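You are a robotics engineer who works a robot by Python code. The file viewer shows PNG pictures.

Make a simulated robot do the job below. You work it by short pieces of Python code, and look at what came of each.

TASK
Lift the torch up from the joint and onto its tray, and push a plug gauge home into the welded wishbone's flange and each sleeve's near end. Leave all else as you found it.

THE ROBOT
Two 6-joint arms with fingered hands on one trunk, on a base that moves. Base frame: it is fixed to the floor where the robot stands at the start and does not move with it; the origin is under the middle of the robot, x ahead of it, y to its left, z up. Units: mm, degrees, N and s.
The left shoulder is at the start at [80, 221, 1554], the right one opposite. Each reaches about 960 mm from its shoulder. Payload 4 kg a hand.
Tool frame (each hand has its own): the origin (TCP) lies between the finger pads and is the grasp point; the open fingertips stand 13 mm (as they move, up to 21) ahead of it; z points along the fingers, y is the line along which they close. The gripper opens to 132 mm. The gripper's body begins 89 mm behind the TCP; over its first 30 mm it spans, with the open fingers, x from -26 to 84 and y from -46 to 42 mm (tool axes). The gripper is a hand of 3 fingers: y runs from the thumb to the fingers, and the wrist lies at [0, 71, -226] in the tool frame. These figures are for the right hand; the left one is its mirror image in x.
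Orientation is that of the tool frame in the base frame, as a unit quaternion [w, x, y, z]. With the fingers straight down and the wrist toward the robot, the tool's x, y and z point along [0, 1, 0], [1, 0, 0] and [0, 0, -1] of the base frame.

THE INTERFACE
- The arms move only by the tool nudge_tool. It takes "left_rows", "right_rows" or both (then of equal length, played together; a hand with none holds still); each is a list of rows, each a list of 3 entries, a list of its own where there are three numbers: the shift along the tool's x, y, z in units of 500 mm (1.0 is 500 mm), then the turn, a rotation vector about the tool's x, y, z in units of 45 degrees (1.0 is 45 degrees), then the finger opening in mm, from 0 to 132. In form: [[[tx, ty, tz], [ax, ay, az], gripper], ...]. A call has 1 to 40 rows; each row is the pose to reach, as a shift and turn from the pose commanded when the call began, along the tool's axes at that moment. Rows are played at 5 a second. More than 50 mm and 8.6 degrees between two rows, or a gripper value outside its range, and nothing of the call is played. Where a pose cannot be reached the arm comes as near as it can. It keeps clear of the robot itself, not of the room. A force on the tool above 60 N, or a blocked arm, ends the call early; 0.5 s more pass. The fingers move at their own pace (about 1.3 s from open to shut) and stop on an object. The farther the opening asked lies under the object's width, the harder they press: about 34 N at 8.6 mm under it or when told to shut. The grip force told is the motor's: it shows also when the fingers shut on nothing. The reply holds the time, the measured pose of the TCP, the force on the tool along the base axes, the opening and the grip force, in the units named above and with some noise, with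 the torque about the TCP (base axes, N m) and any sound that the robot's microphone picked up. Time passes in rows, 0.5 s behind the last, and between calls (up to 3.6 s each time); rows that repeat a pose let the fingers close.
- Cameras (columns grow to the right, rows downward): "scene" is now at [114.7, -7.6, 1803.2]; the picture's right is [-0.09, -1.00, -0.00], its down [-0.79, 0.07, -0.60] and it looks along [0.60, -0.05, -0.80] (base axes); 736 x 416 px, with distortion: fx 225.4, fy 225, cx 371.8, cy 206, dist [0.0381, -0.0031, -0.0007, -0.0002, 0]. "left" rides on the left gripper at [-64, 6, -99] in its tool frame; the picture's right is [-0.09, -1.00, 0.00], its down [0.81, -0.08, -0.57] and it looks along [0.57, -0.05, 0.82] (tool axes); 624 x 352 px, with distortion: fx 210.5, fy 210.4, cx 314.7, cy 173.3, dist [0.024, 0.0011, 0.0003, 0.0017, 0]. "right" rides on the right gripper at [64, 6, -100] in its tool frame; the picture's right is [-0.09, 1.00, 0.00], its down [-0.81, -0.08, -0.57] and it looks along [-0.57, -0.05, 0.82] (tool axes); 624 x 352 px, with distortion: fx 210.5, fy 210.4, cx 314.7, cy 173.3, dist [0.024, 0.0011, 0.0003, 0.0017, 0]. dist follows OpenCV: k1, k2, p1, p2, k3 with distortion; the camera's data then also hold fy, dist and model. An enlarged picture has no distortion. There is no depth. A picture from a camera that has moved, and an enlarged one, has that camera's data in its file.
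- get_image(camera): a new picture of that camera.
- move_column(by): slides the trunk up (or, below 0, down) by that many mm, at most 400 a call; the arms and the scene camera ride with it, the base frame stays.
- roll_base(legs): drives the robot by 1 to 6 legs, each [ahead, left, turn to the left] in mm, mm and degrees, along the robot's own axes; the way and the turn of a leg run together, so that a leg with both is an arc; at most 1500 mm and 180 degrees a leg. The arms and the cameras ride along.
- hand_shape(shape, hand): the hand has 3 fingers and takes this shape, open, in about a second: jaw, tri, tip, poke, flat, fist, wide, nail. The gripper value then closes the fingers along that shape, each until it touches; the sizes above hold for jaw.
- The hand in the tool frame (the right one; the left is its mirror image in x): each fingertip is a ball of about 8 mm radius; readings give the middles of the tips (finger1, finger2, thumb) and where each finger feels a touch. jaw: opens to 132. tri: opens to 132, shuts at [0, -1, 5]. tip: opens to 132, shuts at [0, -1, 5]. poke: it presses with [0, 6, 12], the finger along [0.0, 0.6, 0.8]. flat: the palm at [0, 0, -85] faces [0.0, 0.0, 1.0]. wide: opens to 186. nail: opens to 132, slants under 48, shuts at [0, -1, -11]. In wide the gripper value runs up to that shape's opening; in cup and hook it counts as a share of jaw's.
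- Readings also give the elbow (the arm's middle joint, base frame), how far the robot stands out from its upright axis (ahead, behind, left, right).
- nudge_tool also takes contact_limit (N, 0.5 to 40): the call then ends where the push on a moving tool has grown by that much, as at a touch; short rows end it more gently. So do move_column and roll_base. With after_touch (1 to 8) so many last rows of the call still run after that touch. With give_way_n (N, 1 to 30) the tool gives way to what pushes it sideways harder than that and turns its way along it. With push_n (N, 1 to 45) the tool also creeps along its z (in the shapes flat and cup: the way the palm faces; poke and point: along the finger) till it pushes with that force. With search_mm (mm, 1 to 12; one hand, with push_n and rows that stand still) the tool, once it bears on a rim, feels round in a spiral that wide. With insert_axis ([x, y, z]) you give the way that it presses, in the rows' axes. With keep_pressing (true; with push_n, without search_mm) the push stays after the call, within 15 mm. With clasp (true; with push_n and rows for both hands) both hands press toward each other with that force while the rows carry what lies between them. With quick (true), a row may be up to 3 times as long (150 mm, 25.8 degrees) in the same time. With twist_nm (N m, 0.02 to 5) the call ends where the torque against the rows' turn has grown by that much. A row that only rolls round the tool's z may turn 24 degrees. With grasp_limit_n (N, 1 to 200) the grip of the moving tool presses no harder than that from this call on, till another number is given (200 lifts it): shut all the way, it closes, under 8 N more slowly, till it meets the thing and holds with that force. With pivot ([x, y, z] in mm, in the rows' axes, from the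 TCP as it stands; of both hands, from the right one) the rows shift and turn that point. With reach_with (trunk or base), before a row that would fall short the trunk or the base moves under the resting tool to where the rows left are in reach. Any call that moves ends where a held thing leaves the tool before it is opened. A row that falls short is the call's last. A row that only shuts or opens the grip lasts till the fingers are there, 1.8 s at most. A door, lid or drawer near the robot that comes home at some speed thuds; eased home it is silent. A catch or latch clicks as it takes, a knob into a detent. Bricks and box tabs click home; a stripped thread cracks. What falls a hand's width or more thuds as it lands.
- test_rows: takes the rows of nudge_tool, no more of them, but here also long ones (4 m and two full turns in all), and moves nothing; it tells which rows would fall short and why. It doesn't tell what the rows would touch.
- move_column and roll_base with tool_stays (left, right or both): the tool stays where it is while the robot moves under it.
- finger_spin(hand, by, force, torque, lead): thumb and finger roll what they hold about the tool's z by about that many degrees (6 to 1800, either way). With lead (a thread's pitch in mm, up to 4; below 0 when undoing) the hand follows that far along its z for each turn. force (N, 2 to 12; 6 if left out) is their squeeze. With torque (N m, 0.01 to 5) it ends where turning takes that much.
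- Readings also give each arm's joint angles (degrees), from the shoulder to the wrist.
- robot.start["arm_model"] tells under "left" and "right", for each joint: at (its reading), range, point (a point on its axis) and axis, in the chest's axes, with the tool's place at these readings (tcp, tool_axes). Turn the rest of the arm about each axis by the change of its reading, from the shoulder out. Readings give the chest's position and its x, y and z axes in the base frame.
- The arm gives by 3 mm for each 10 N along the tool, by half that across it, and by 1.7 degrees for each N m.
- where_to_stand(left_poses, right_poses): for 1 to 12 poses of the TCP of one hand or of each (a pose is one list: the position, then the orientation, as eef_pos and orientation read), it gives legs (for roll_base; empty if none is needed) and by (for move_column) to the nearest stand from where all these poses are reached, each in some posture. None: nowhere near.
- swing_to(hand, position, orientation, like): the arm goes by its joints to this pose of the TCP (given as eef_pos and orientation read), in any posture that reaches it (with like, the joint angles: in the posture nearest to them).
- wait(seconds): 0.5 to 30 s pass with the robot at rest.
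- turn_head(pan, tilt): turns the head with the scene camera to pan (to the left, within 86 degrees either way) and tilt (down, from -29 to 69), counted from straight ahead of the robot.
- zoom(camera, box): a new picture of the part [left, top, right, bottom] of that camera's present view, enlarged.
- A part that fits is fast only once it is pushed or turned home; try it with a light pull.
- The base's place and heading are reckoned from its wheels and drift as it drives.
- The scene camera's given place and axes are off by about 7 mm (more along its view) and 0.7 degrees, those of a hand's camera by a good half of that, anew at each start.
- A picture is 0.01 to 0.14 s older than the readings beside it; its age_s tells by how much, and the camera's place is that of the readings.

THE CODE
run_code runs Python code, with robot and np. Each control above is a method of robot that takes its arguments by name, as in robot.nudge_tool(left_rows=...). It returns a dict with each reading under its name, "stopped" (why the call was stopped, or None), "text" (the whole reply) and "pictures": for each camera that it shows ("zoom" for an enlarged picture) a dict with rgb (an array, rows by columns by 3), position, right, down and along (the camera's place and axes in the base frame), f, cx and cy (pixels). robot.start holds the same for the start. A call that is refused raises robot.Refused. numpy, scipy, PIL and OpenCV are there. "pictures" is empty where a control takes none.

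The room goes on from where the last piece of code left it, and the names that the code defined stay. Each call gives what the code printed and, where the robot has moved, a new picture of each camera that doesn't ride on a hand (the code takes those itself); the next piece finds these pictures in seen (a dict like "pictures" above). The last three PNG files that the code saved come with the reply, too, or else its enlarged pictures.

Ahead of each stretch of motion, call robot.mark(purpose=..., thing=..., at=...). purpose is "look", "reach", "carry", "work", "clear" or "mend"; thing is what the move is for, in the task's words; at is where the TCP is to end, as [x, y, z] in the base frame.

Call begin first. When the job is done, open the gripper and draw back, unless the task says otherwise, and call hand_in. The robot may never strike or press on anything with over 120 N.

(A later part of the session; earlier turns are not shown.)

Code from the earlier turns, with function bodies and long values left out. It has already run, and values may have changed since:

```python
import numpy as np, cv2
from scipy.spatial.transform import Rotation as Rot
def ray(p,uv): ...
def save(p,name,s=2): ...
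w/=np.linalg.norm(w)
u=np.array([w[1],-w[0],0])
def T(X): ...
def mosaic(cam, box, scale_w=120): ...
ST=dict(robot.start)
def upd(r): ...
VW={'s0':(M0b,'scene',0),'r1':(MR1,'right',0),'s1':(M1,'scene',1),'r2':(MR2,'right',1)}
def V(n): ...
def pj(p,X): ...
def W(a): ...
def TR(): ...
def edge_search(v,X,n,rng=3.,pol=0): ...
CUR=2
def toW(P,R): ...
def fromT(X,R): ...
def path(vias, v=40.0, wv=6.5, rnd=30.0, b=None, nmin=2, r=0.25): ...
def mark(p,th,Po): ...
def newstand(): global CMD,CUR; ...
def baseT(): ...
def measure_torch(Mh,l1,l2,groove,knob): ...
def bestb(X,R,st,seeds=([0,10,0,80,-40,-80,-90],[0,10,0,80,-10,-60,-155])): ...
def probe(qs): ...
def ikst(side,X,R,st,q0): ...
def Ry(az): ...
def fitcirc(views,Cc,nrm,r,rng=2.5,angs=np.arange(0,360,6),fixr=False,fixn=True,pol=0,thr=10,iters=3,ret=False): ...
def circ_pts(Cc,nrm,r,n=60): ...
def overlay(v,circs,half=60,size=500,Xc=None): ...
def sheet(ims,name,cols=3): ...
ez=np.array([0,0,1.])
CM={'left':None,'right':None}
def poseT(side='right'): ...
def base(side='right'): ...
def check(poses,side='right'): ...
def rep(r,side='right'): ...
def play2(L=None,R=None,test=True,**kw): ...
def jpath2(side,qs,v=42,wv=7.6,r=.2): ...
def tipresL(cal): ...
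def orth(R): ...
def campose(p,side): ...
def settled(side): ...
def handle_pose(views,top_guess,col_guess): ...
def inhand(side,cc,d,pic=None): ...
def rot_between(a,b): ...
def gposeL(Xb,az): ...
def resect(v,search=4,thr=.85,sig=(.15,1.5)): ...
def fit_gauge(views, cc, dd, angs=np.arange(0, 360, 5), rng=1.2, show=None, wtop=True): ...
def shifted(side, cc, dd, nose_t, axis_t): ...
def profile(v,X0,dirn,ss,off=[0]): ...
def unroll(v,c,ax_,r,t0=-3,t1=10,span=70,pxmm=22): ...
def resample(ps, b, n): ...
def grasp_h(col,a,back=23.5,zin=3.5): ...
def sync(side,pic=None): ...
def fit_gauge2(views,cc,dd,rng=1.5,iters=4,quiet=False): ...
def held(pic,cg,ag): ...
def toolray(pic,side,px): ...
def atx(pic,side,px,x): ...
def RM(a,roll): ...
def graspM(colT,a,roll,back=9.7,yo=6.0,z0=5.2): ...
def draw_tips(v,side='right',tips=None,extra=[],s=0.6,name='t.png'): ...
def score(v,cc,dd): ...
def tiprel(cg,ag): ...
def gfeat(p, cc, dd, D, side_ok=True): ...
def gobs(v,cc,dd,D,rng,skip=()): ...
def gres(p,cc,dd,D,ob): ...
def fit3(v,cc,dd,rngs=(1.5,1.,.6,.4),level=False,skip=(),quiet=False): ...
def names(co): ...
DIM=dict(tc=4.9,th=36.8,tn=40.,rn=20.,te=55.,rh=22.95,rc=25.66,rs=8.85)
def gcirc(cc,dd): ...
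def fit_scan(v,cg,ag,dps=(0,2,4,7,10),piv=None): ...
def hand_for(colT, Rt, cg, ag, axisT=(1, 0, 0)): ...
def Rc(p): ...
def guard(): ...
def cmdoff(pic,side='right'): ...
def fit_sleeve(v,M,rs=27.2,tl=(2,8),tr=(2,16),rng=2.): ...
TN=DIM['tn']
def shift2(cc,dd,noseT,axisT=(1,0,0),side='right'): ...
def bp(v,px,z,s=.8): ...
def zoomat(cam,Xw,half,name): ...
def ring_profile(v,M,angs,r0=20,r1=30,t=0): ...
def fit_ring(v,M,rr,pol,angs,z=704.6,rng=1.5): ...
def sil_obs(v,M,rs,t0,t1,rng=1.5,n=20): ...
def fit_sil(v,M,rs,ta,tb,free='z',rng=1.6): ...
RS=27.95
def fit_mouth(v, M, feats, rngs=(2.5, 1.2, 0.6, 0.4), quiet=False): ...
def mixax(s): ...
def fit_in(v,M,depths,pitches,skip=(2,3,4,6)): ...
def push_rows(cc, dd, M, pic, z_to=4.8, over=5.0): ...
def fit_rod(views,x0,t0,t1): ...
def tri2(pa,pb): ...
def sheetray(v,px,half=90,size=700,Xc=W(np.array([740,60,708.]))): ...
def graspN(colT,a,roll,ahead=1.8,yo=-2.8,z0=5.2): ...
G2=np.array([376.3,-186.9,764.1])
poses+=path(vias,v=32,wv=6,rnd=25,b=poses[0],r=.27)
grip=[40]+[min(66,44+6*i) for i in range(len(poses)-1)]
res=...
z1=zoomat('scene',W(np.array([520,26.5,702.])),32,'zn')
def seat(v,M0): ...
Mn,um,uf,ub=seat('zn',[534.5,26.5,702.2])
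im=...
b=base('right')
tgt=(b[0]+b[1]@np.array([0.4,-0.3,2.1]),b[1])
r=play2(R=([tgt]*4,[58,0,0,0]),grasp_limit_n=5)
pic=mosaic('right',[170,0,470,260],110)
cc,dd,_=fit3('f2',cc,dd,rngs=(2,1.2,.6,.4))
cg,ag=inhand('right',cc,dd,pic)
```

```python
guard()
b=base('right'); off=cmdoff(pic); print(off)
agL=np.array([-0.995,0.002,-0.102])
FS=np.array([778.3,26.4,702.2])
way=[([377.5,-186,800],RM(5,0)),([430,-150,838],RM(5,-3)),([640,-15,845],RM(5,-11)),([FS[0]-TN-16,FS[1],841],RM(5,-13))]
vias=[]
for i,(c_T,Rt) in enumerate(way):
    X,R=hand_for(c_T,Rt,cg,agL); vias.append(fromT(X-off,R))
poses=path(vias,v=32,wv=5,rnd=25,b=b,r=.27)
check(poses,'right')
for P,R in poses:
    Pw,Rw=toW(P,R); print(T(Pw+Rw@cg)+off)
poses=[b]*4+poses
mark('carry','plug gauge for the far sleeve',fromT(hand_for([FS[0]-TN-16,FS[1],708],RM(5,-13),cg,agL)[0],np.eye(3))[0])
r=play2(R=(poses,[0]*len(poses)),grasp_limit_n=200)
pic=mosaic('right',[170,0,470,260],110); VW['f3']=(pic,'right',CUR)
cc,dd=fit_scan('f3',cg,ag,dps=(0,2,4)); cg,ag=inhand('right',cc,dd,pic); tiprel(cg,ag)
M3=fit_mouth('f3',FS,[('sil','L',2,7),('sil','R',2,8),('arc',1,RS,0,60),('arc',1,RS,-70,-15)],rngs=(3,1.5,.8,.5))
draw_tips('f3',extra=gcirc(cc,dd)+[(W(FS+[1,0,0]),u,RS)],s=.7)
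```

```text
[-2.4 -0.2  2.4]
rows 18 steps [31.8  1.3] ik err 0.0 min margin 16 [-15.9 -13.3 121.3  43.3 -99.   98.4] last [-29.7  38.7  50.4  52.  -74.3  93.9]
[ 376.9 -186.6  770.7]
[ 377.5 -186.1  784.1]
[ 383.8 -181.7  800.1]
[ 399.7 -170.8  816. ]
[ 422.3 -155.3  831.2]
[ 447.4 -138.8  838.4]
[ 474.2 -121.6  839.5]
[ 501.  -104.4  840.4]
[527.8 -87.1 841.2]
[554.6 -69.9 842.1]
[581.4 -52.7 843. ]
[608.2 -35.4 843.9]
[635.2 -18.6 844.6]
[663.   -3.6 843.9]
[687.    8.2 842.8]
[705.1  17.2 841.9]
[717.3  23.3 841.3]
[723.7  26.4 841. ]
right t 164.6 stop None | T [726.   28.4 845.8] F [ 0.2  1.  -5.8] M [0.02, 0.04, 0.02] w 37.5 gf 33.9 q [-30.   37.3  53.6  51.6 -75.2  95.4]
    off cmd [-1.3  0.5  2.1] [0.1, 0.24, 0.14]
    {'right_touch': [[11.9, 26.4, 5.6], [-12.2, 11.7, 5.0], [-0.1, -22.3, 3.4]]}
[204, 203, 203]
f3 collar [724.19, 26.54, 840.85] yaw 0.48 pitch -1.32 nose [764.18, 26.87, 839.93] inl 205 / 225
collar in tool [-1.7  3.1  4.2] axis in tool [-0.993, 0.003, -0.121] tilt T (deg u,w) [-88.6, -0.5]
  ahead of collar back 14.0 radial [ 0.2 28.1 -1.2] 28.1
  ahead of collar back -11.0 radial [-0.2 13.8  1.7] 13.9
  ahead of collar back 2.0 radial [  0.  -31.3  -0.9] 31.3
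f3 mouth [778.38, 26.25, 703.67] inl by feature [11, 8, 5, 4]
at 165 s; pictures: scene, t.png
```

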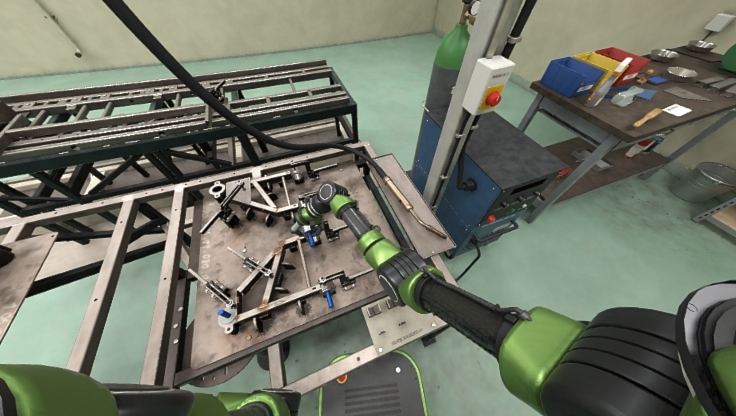

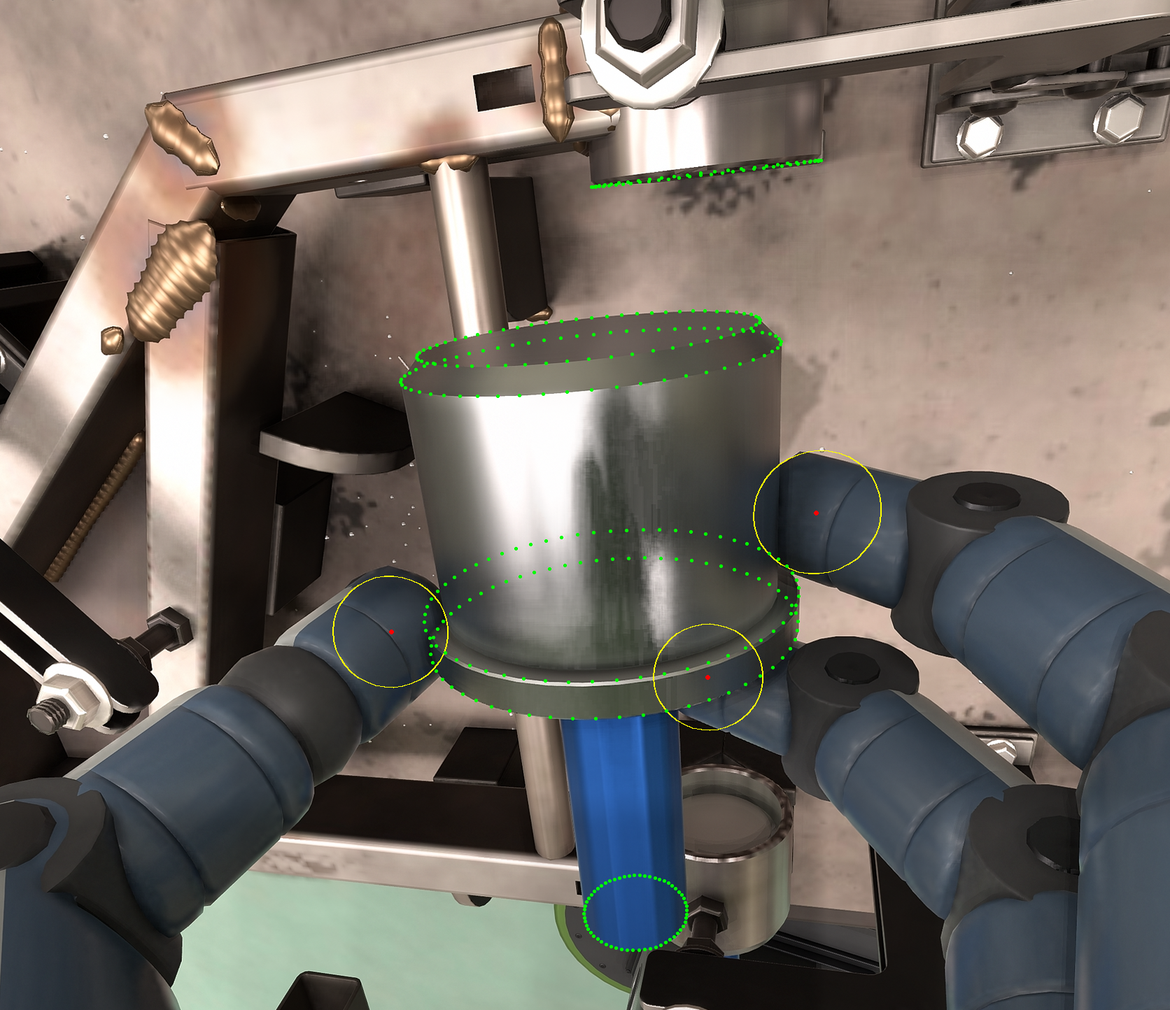

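```python
guard()
print(poseT('left')[0], T(toW(np.array(ST['left_elbow']),np.eye(3))[0]), T(toW(np.array(ST['right_elbow']),np.eye(3))[0]))
cm=CM['right']
r=upd(robot.move_column(by=-134))
CM['left']=None; CM['right']=(cm[0]+np.array([0,0,-134.]),cm[1])
rep(r,'right'); rep(r,'left'); print(baseT())
pic=mosaic('right',[170,0,470,260],110); VW['f4']=(pic,'right',CUR)
cc,dd=fit_scan('f4',cg,ag,dps=(0,2)); cg,ag=inhand('right',cc,dd,pic); tiprel(cg,ag)
M4=fit_mouth('f4',FS,[('sil','L',2,7),('sil','R',2,14),('arc',1,RS,10,60),('arc',1,RS,-70,-15)],rngs=(3,1.5,.8,.4))
print('nose - mouth',T(cc-dd*TN)-M4)
draw_tips('f4',extra=gcirc(cc,dd)+[(W(M4+[1,0,0]),u,RS),(W(M4+[6,0,0]),u,RS)],s=.8)
```

```text
[437.8 599.  936.4] [233.  180.1 981.1] [ 366.3 -169.9 1083.1]
right t 166.7 stop None | T [723.7  28.4 713.3] F [ 0.4  0.5 -4.6] M [-0.01, 0.09, 0.02] w 37.5 gf 34.2 q [-30.   37.1  54.1  51.5 -75.4  95.7]
    off cmd [-3.6  0.5  3.6] [0.1, 0.24, 0.14]
    {'right_touch': [[12.9, 25.6, 5.0], [-11.5, 11.9, 4.6], [0.0, -21.8, 3.0]]}
left t 166.7 stop None | T [435.7 598.3 804.4] F [-0.  -0.6 -0.1] M [-0.04, -0.01, -0.02] w 59.8 gf 0.1 q [ 80.9  -8.2 128.5  14.7 -62.7 139.3]
    {'right_touch': [[12.9, 25.6, 5.0], [-11.5, 11.9, 4.6], [0.0, -21.8, 3.0]]}
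(np.float64(105.8), np.float64(1.3), np.float64(-15.9), 1224.5)
[210, 210]
f4 collar [721.97, 26.75, 706.62] yaw 0.42 pitch -1.19 nose [761.96, 27.04, 705.79] inl 209 / 226
collar in tool [-1.7  3.1  4.2] axis in tool [-0.993, 0.003, -0.122] tilt T (deg u,w) [-88.7, -0.4]
  ahead of collar back 14.0 radial [ 0.2 28.1 -1.2] 28.1
  ahead of collar back -11.0 radial [-0.2 13.7  1.7] 13.8
  ahead of collar back 2.0 radial [  0.  -31.3  -0.9] 31.3
f4 mouth [778.4, 26.65, 701.14] inl by feature [12, 6, 12, 11]
nose - mouth [-17.8   0.4   4.7]
at 167 s; pictures: scene, t.png
```

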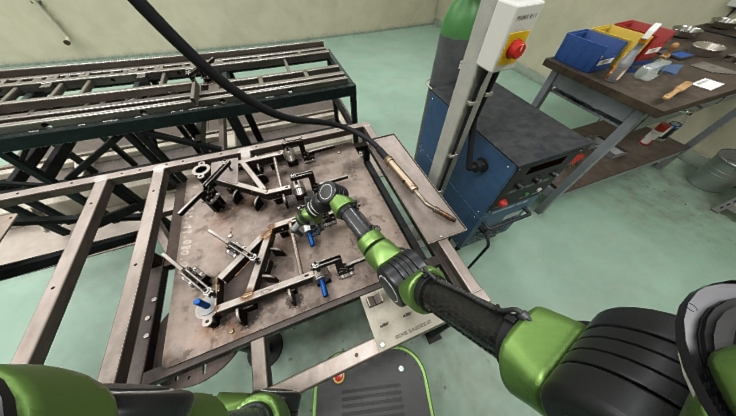

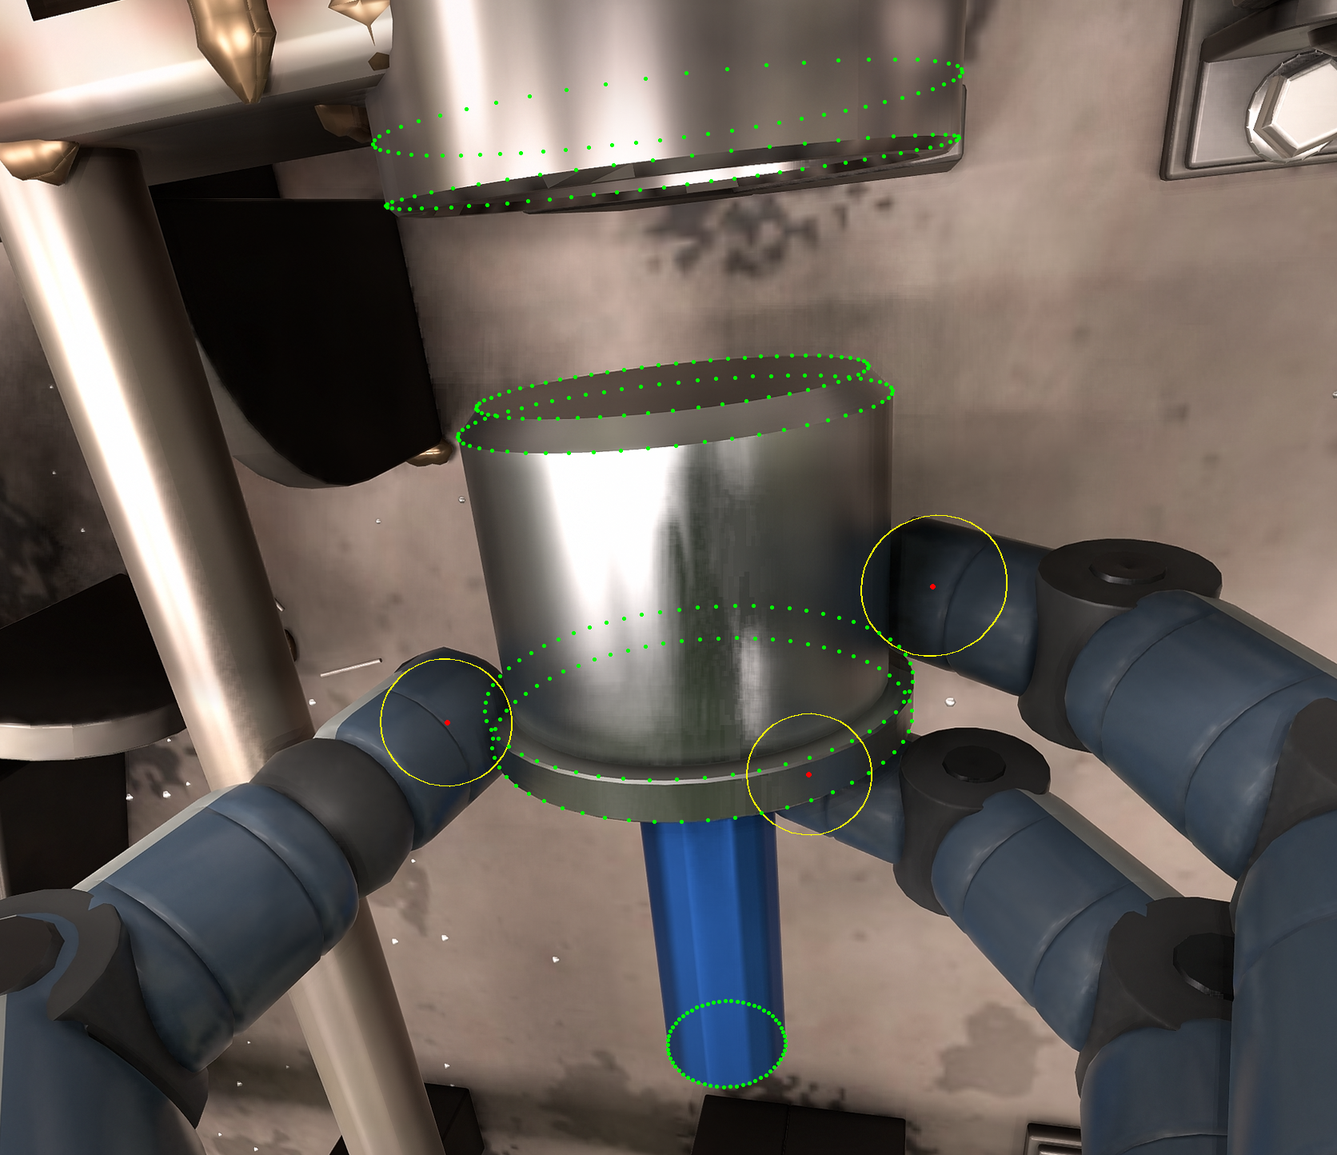

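```python
guard()
FSm=M4.copy(); n0=T(cc-dd*TN); a0=-TR().T@dd
poses=[shift2(cc,dd,FSm+[-14,.2,2.],mixax(.5)),shift2(cc,dd,FSm+[-9.5,0,0])]+[shift2(cc,dd,FSm+[x_,0,0]) for x_ in (-4.5,0,4.5,9,13.5,17.5,21,23.5)]
check(poses,'right')
mark('work','plug gauge into the far sleeve',poses[-1][0])
r=play2(R=(poses,[0]*len(poses)),contact_limit=9)
print(ST['right_fingertips'],r.get('right_touch'))
pic=mosaic('right',[170,0,470,260],110); VW['f5']=(pic,'right',CUR)
cc,dd=held(pic,cg,ag); print('nose - mouth by the hand pose',T(cc-dd*TN)-FSm)
draw_tips('f5',extra=gcirc(cc,dd)+[(W(FSm+[1,0,0]),u,RS)],s=.8)
```

```text
rows 10 steps [5.  0.6] ik err 0.0 min margin 13 [-28.8  50.   28.4  55.1 -67.5  83.4] last [-28.8  50.   28.4  55.1 -67.5  83.4]
right t 168.7 stop stopped in row 7 (right hand): the force on the tool changed by as much as was asked; the commanded pose now lies on the row's line, as far along as the tool got | T [747.5  28.6 705.9] F [-0.1 -0.8 -4.8] M [0.04, -0.02, 0.01] w 37.4 gf 34.2 q [-29.7  41.2  45.9  52.3 -72.   91.4]
    {'right_touch': [[10.6, 25.2, 4.4], [-11.9, 12.4, 4.9], [0.2, -21.9, 3.0]], 'stopped in row 7 (right hand)': "the force on the tool changed by as much as was asked; the commanded pose now lies on the row's line, as far along as the tool got"}
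[[12.4, 31.2, 4.7], [-12.8, 16.9, 4.6], [0.3, -28.2, 3.6]] [[10.6, 25.2, 4.4], [-11.9, 12.4, 4.9], [0.2, -21.9, 3.0]]
nose - mouth by the hand pose [5.6 0.2 0.4]
at 169 s; pictures: scene, t.png
```

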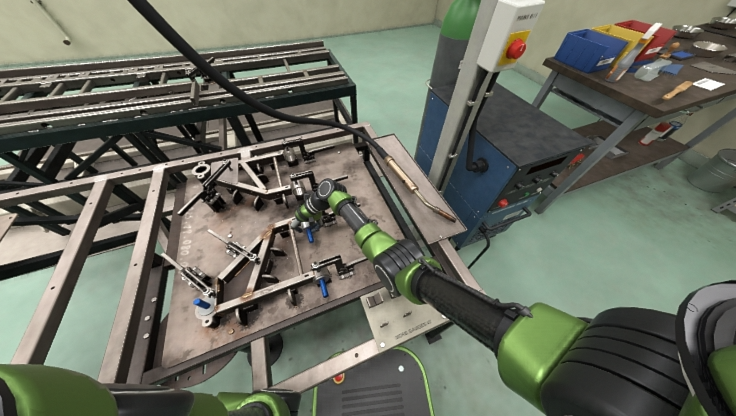

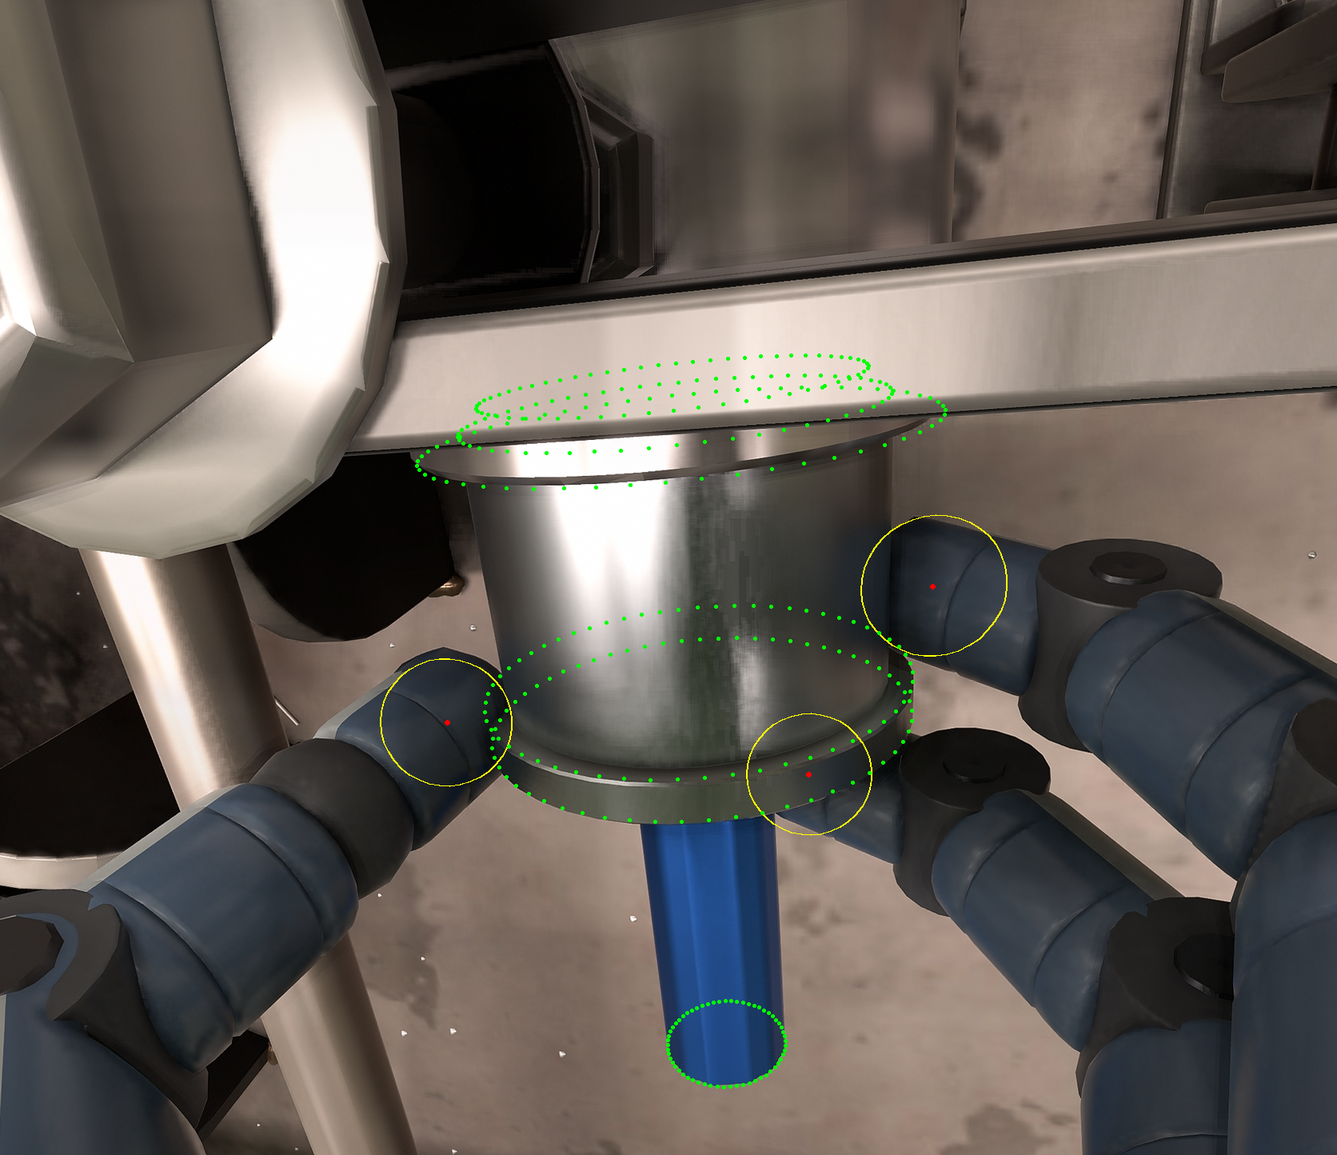

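```python
guard()
cc,dd,_=fit3('f5',cc,dd,rngs=(.8,.5,.4),skip=(2,3,4)); cg5,ag5=inhand('right',cc,dd,pic)
M5=fit_mouth('f5',FSm+[.5,0,0],[('sil','R',20,30),('sil','L',1.2,2.),('arc',1,RS,0,55),('arc',1,RS,-35,0),('arc',1,RS,-65,-35)],rngs=(.7,.4,.3))
print('nose - mouth',T(cc-dd*TN)-M5)
im=overlay('f5',[(W(M5+[1,0,0]),u,RS),(W(M5),u,27.)],half=34,size=1300); im.crop((0,400,1300,950)).save('o.png')
print(r['text'])
```

```text
f5 collar [745.35, 26.9, 701.48] yaw -0.11 pitch 0.53 nose [785.34, 26.82, 701.85] inl 126 / 145
collar in tool [-1.8  3.1  4.2] axis in tool [-0.993, 0.002, -0.114] tilt T (deg u,w) [-89.5, 0.1]
f5 mouth [778.87, 26.87, 701.71] inl by feature [11, 10, 8, 11, 6]
nose - mouth [ 5.1 -0.   0.1]
t: 168.7
left_eef_pos: [1493.5, 386.6, 803.3]
left_orientation: [0.236, -0.626, 0.743, 0.022]
left_force: [0.4, -0.6, 0.5]
left_ft_torque: [-0.01, 0.03, -0.02]
left_width: 59.8
left_grip_force: 0.0
left_shape: jaw
left_fingertips: [[-11.6, 38.3, 5.4], [12.0, 38.5, 5.8], [-0.5, -38.9, 4.1]]
left_joint angles: [80.9, -8.2, 0.0, 128.4, 14.7, -62.6, 139.3]
left_elbow: [1059.7, 211.2, 847.7]
right_eef_pos: [1343.0, -243.2, 705.9]
right_orientation: [-0.083, 0.923, -0.364, 0.097]
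right_force: [-0.6, -0.5, -4.8]
right_ft_torque: [0.02, -0.04, 0.01]
right_width: 37.4
right_grip_force: 34.2
right_shape: jaw
right_fingertips: [[12.4, 31.2, 4.7], [-12.8, 16.9, 4.6], [0.3, -28.2, 3.6]]
right_touch: [[10.6, 25.2, 4.4], [-11.9, 12.4, 4.9], [0.2, -21.9, 3.0]]
right_joint angles: [-29.7, 41.2, 0.0, 45.9, 52.3, -72.0, 91.4]
right_elbow: [941.6, -149.7, 962.2]
right joints allow a turn about the tool's z of: [60.0, -30.0]
trunk travel left (down, up): [-476.0, 364.0]
robot x, y, heading: [848.1, 165.7, -57.9]
stands out: [694.0, 290.0, 710.0, 317.0]
chest position: [850.1, 167.0, 1224.4]
chest axes: [[0.5254, -0.8508, -0.0027], [0.8508, 0.5254, -0.0017], [0.0028, -0.0015, 1.0]]
head pan, tilt: [-5.0, 52.6]
stopped in row 7 (right hand): the force on the tool changed by as much as was asked; the commanded pose now lies on the row's line, as far along as the tool got
at 169 s; pictures: o.png
```

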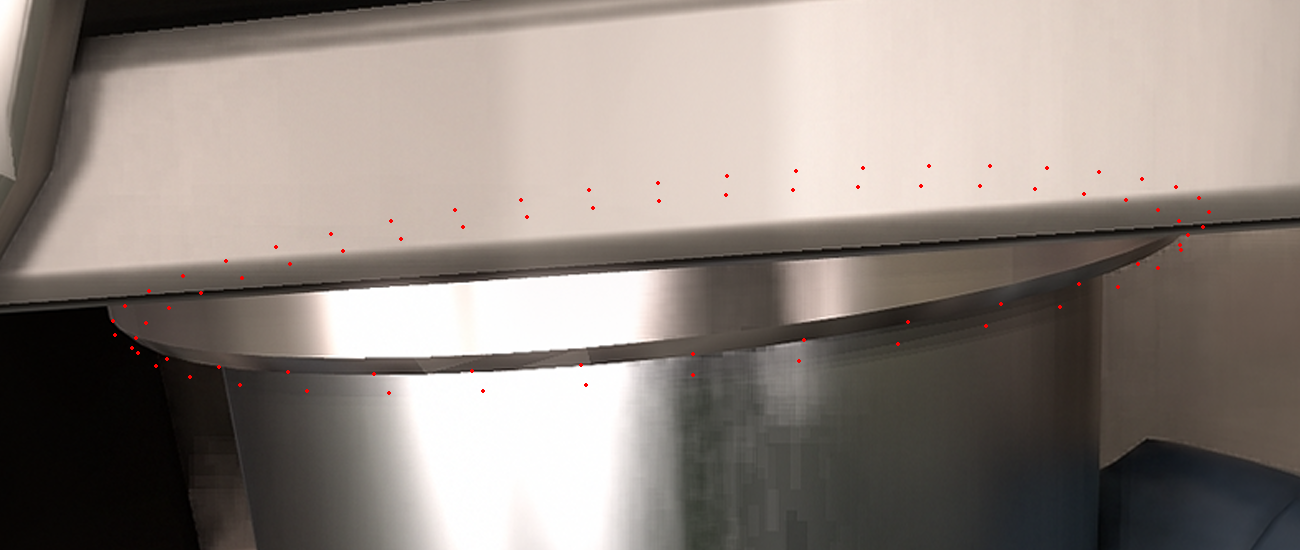

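```python
guard()
cg,ag=cg5,ag5
sync('right',VW['f5'][0])
n0=T(cc-dd*TN)
poses=[shift2(cc,dd,n0+[x_,0,0.1]) for x_ in (2.5,6.5,10.5,14,16.5)]
check(poses,'right')
mark('work','plug gauge into the far sleeve',poses[-1][0])
r=play2(R=(poses,[0]*len(poses)),contact_limit=12)
print(ST['right_fingertips'],r.get('right_touch'))
pic=mosaic('right',[170,0,470,260],110); VW['f6']=(pic,'right',CUR)
cc,dd=held(pic,cg,ag); print('nose - mouth by the hand pose',T(cc-dd*TN)-np.array([779.8,26.87,701.7]))
draw_tips('f6',extra=gcirc(cc,dd)+[(W(np.array([780.8,26.87,701.7])),u,RS)],s=.8)
```

```text
rows 5 steps [4.  0.5] ik err 0.0 min margin 17 [-29.   48.2  32.3  54.3 -69.1  85.8] last [-29.   48.2  32.3  54.3 -69.1  85.8]
right t 170.1 stop None | T [761.6  28.3 707.6] F [-1.9 -0.3 -4.5] M [0.02, 0.04, -0.05] w 37.8 gf 34.3 q [-29.3  46.   37.1  53.5 -70.1  88.2]
    off cmd [-1.8 -0.5  0.9] [-0.03, -0.11, -0.23]
    {'right_touch': [[12.6, 25.9, 4.6], [-12.2, 12.4, 5.1], [0.0, -21.9, 2.2]]}
[[12.4, 31.2, 4.7], [-12.8, 16.9, 4.6], [0.3, -28.2, 3.6]] [[12.6, 25.9, 4.6], [-12.2, 12.4, 5.1], [0.0, -21.9, 2.2]]
nose - mouth by the hand pose [19.2 -1.  -0.4]
at 170 s; pictures: scene, t.png
```

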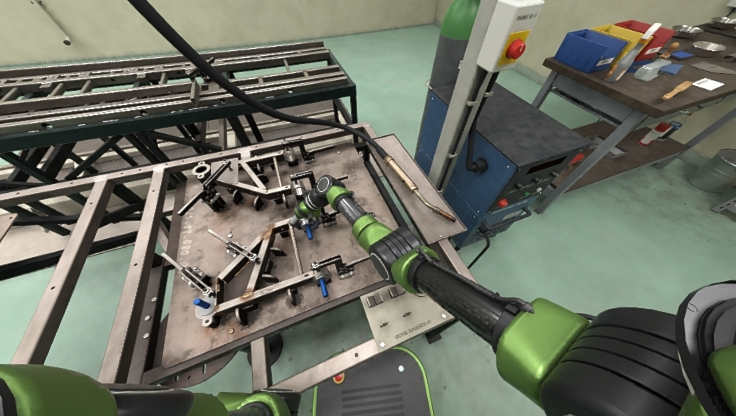

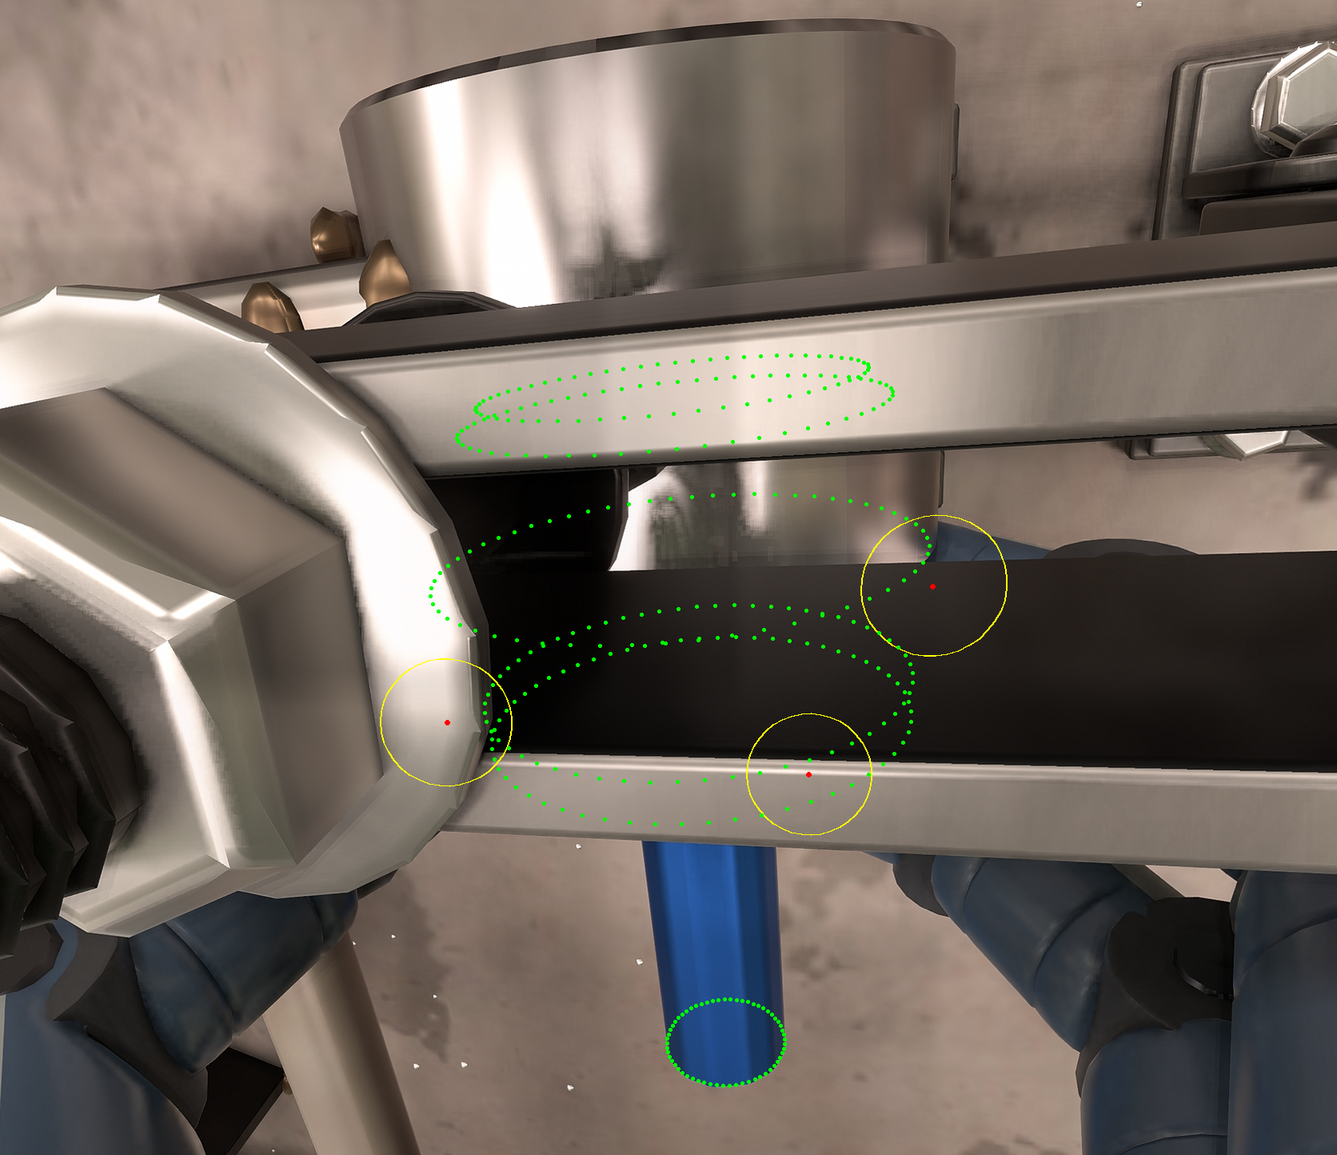

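```python
guard()
def rear(v,cg,ag,guess):
    best=None
    for du in np.arange(-3,3.1,1.):
        p=V(v); Pw,Rw=toW(*campose(VW[v][0],'right')); nose=T(Pw+Rw@(cg-ag*TN))
        M=fit_mouth(v,[guess+du,nose[1],nose[2]],[('sil','L',-8,-2),('sil','R',-12,-2),('arc',-1,RS,0,55),('arc',-1,RS,-60,0)],rngs=(1.,.5,.3),quiet=True)
        print(v,'rear end - nose',np.round(M-nose,1).tolist())
Pw,Rw=toW(*campose(VW['e3'][0],'right')); o,dv=ray(V('e3'),np.array([660,97])/.8); g3_=T(o+dv*(729-o[2])/dv[2]); n3=T(Pw+Rw@(np.array([-2.5,3.4,5.4])-np.array([-1.,0.002,-0.027])*TN)); print('near: rear edge',g3_,'nose',n3,g3_[0]-n3[0])
Pw,Rw=toW(*campose(VW['f6'][0],'right')); o,dv=ray(V('f6'),np.array([600,52])/.8); g6=T(o+dv*(729-o[2])/dv[2]); n6=T(Pw+Rw@(cg-ag*TN)); print('far: rear edge',g6,'nose',n6,g6[0]-n6[0])
```

```text
near: rear edge [580.2  25.1 729. ] nose [555.5  26.  703.1] 24.696471509199455
far: rear edge [823.7  22.1 729. ] nose [799.   25.9 701.3] 24.693236904420132
at 170 s; pictures: none, as the robot has not moved
```

```python
guard()
b=base('right'); Xb,Rb_=T(toW(*b)[0]),TR().T@toW(*b)[1]; Xm,Rm_=settled('right'); off=Xm-Xb; print(off)
colT=Xm+Rm_@cg; a_=np.array([np.cos(np.radians(5.7)),0,np.sin(np.radians(5.7))]); colS=colT+np.array([-2.3,0,-2.6])
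Rg=Rot.from_euler('y',-5.7,degrees=True).as_matrix()@RM(3.5,-13); Xh=colS-a_*26.5-Rg[:,2]*4.8-off+np.array([-.5,0,-.5])
lat=Rb_[:,1]*3.1
v1=fromT(Xb+lat+[-3,0,-.7],Rb_); v2=fromT(Xb+lat+[-14,0,-3],Rb_); v3=fromT(Xh,Rg)
poses=[b]+path([v1,v2,v3],v=10,wv=5,rnd=3,b=b,r=.3); grip=[60]*len(poses)
for P,R in poses: print(T(toW(P,R)[0]))
mark('reach','plug gauge in the far sleeve',poses[-1][0])
r=play2(R=(poses,grip))
pic=mosaic('right',[170,0,470,260],110); VW['f7']=(pic,'right',CUR)
M7=fit_mouth('f7',[778.6,26.6,701.3],[('sil','L',2,7),('sil','R',2,14),('arc',1,RS,10,60),('arc',1,RS,-70,-15)],rngs=(2.5,1.2,.6,.4))
cc,dd=fit_in('f7',M7,(15,16,17,18,19),(4,5.7))
cg,ag=inhand('right',cc,dd,pic); print('nose - mouth',T(cc-dd*TN)-M7)
draw_tips('f7',extra=gcirc(cc,dd)+[(W(M7+[1,0,0]),u,RS)],s=.7)
```

```text
[-1.8 -0.7 -0.5]
[763.4  28.8 706.7]
[760.6  26.5 705.5]
[752.8  25.7 703.7]
[744.3  25.7 702.3]
[736.1  25.7 701.2]
[732.2  25.7 700.6]
right t 172.7 stop None | T [731.2  25.8 702. ] F [ 0.1 -0.7  0. ] M [0.01, -0.03, 0.01] w 60.7 gf 0.0 q [-29.8  36.1  53.7  51.8 -72.9  91.2]
    off cmd [-1.   0.1  1.4] [-0.11, -0.05, -0.04]
f7 mouth [780.07, 27.31, 701.48] inl by feature [11, 9, 12, 12]
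[71, 73, 70, 64, 89, 91, 91, 76, 91, 73]
f7 collar [759.43, 27.41, 700.47] yaw -0.13 pitch 1.77 nose [799.42, 27.32, 701.71] inl 92 / 116
collar in tool [28.  -0.7  4.9] axis in tool [-0.992, -0.018, -0.128] tilt T (deg u,w) [-88.2, 0.1]
nose - mouth [18.   0.   0.2]
at 173 s; pictures: scene, t.png
```

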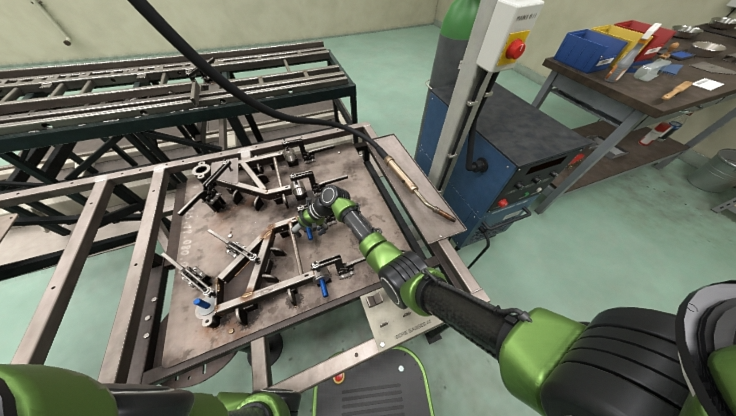

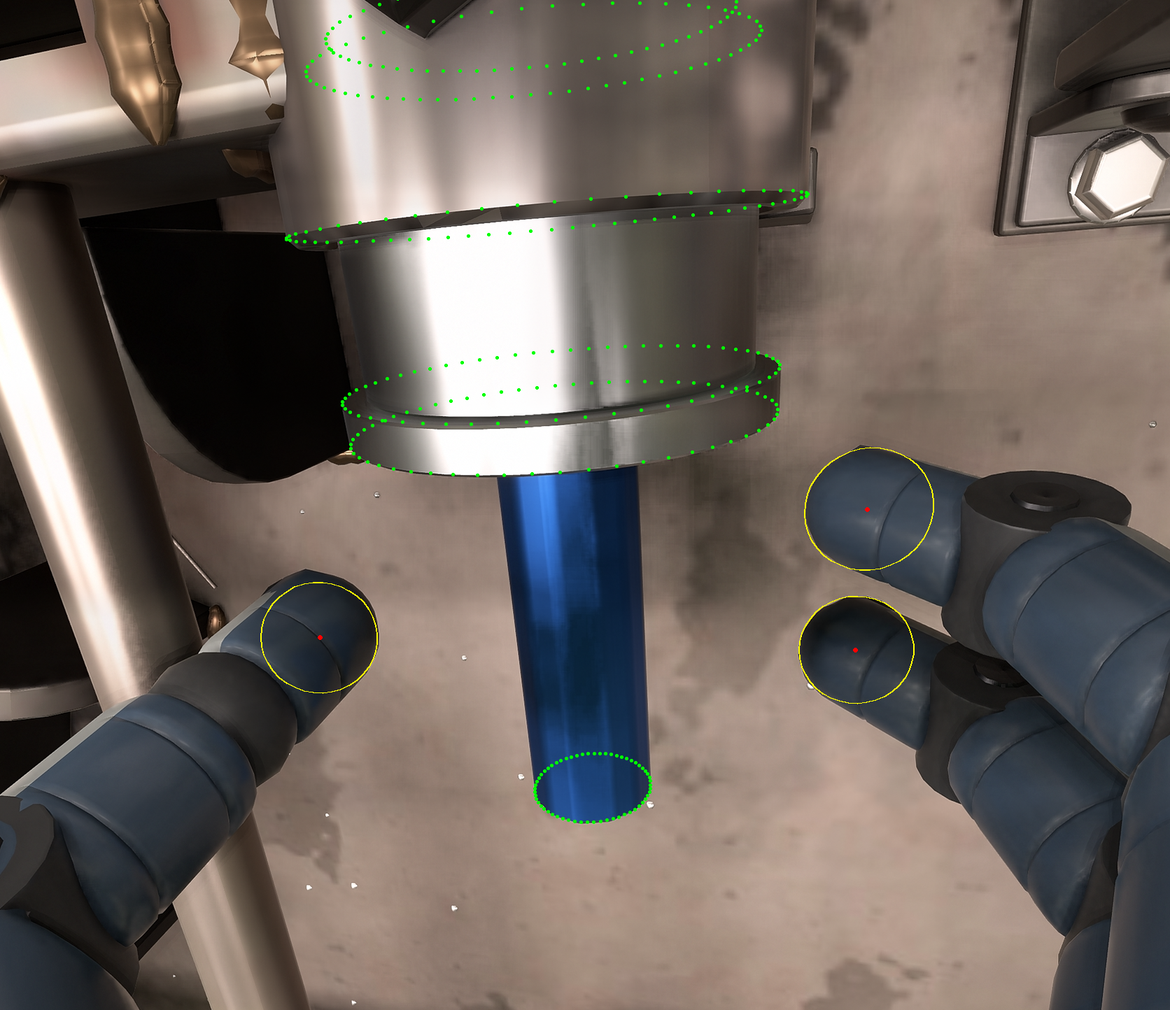

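```python
guard()
poses,grip=push_rows(cc,dd,M7,VW['f7'][0],over=4.5)
check(poses,'right')
for P,R in poses: print(T(toW(P,R)[0]))
mark('work','plug gauge into the far sleeve',poses[-1][0])
r=play2(R=(poses,grip),contact_limit=14)
print(ST['right_fingertips'],r.get('right_touch'))
pic=mosaic('right',[170,0,470,260],110); VW['f8']=(pic,'right',CUR)
cc,dd=held(pic,cg,ag)
draw_tips('f8',extra=[(W(M7+[1,0,0]),u,RS)],s=.8)
```

```text
centre by [-0.6  0.4  3.7]
rows 10 steps [3.7 0.9] ik err 0.0 min margin 25 [-29.   44.2  39.7  53.5 -71.3  87.3] last [-29.   44.2  39.7  53.5 -71.3  87.3]
[731.6  26.  704.3]
[731.6  26.  704.3]
[731.6  26.  704.3]
[732.9  26.  705.1]
[734.2  25.9 706. ]
[737.8  25.9 706. ]
[741.3  25.9 706. ]
[744.9  25.9 706. ]
[748.4  25.9 706. ]
[752.   25.9 706. ]
right t 176.8 stop None | T [746.1  26.4 706.6] F [-9.5  0.6 -0.6] M [0.02, 0.06, -0.03] w 13.7 gf 34.3 q [-29.4  41.9  44.2  52.7 -72.4  89.5]
    off cmd [-5.9  0.5  0.6] [-0.14, 0.13, -0.01]
    {'right_touch': [[12.8, 9.3, 5.1], [-11.3, 9.6, 5.1], [0.0, -8.0, 3.6]]}
[[11.4, 15.2, 4.6], [-11.2, 13.6, 6.4], [0.0, -14.2, 3.1]] [[12.8, 9.3, 5.1], [-11.3, 9.6, 5.1], [0.0, -8.0, 3.6]]
at 177 s; pictures: scene, t.png
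```

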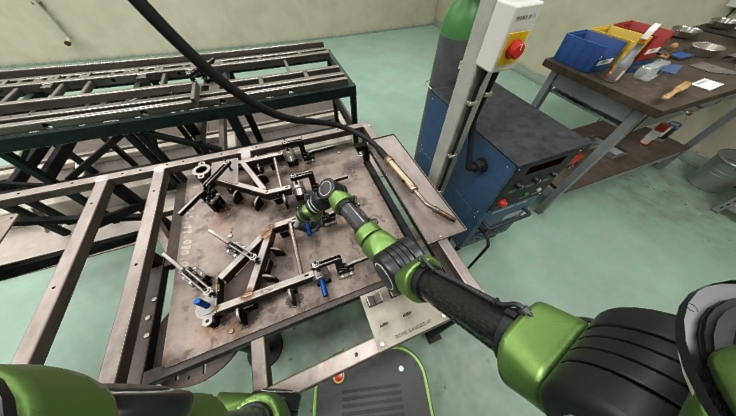

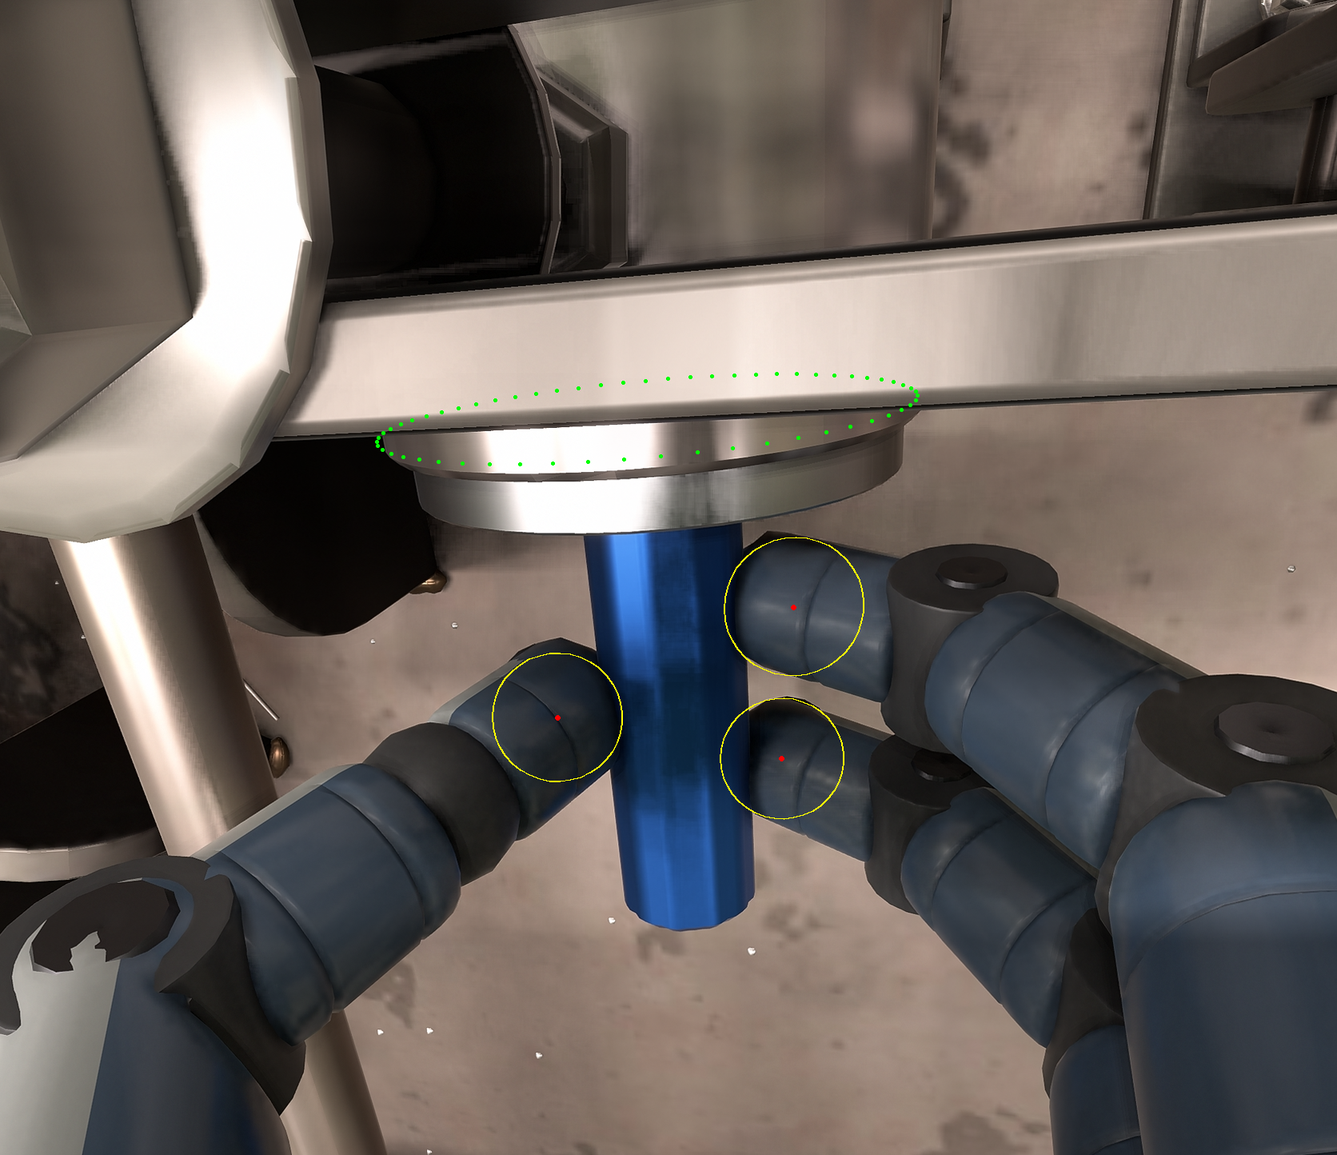

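```python
guard()
M8=fit_mouth('f8',M7+[-1.0,0,0],[('sil','R',20,30),('arc',1,RS,10,50),('arc',1,RS,-35,0),('arc',1,RS,-65,-35),('arc',0,27.,-40,40)],rngs=(.5,.35,.3))
cc,dd,_=fit3('f8',W(M8+[-4.93,0,-.2]),-u.copy(),rngs=(1.,.6,.4),skip=(1,2,3,4,6))
print('collar back face to mouth %.2f (collar is %.2f thick)'%(M8[0]-T(cc)[0],DIM['tc']))
im=overlay('f8',[(W(M8+[1,0,0]),u,RS),(W(M8),u,27.),(cc,dd,DIM['rc'])],half=34,size=1300); im.crop((0,400,1300,1000)).save('o.png')
```

```text
f8 mouth [779.27, 26.75, 701.2] inl by feature [11, 11, 11, 12, 12]
f8 collar [774.21, 26.55, 700.57] yaw 0.15 pitch -0.70 nose [814.2, 26.65, 700.08] inl 72 / 85
collar back face to mouth 5.06 (collar is 4.93 thick)
at 177 s; pictures: o.png
```

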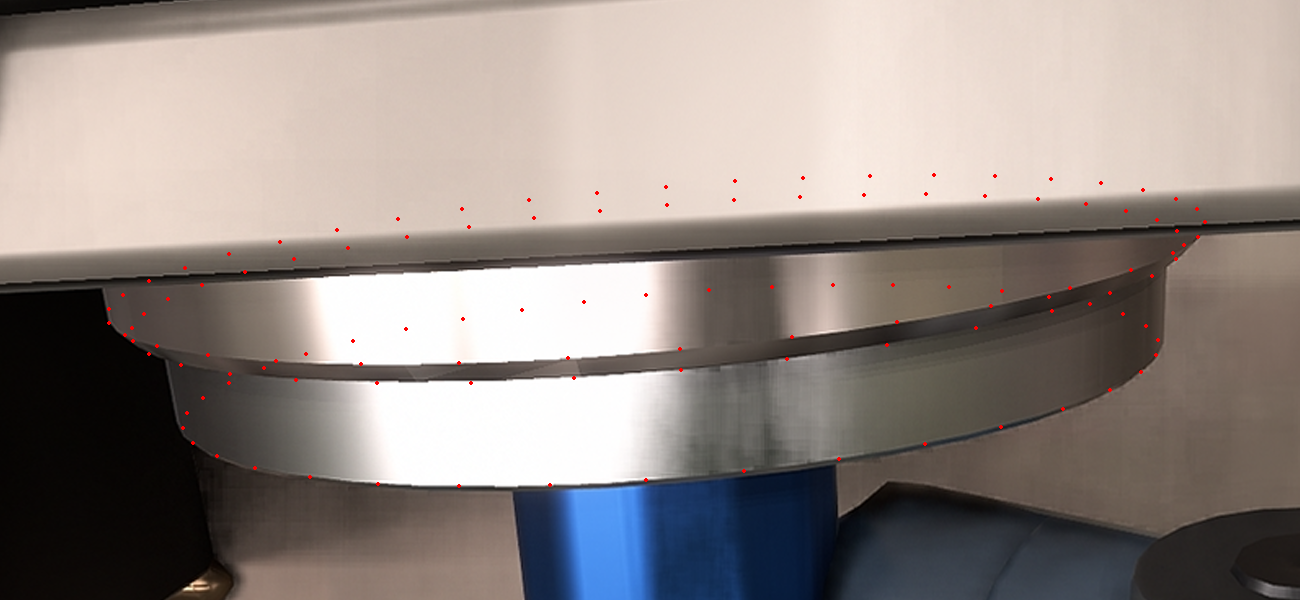

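```python
guard()
b=base('right'); Xb,Rb_=T(toW(*b)[0]),TR().T@toW(*b)[1]
p0=fromT(Xb+[-4,0,0],Rb_)
vias=[fromT(Xb+[-10,0,14],Rb_),fromT(Xb+[-30,-8,85],RM(10,-13)),fromT(np.array([640,-150,895.]),RM(18,-10))]
poses=[p0]+path(vias,v=34,wv=5,rnd=30,b=p0,r=.27)
grip=[38]+[min(80,42+5*i) for i in range(len(poses)-1)]
check(poses,'right')
for (P,R),g_ in zip(poses,grip): print(T(toW(P,R)[0]),g_)
```

```text
rows 13 steps [32.   1.3] ik err 0.0 min margin 10 [ -13.    22.4  109.9   53.3 -105.4  109.4] last [ -13.    22.4  109.9   53.3 -105.4  109.4]
[748.   25.9 706. ] 38
[744.5  25.9 714. ] 42
[739.   24.3 731.7] 47
[731.   21.5 758.8] 52
[721.6  13.3 786. ] 57
[710.4  -5.9 805.7] 62
[698.1 -31.  821.2] 67
[685.9 -56.  836.8] 72
[673.6 -81.1 852.3] 77
[ 661.4 -106.2  867.9] 80
[ 650.5 -128.5  881.7] 80
[ 643.4 -143.1  890.7] 80
[ 640. -150.  895.] 80
at 177 s; pictures: none, as the robot has not moved
```

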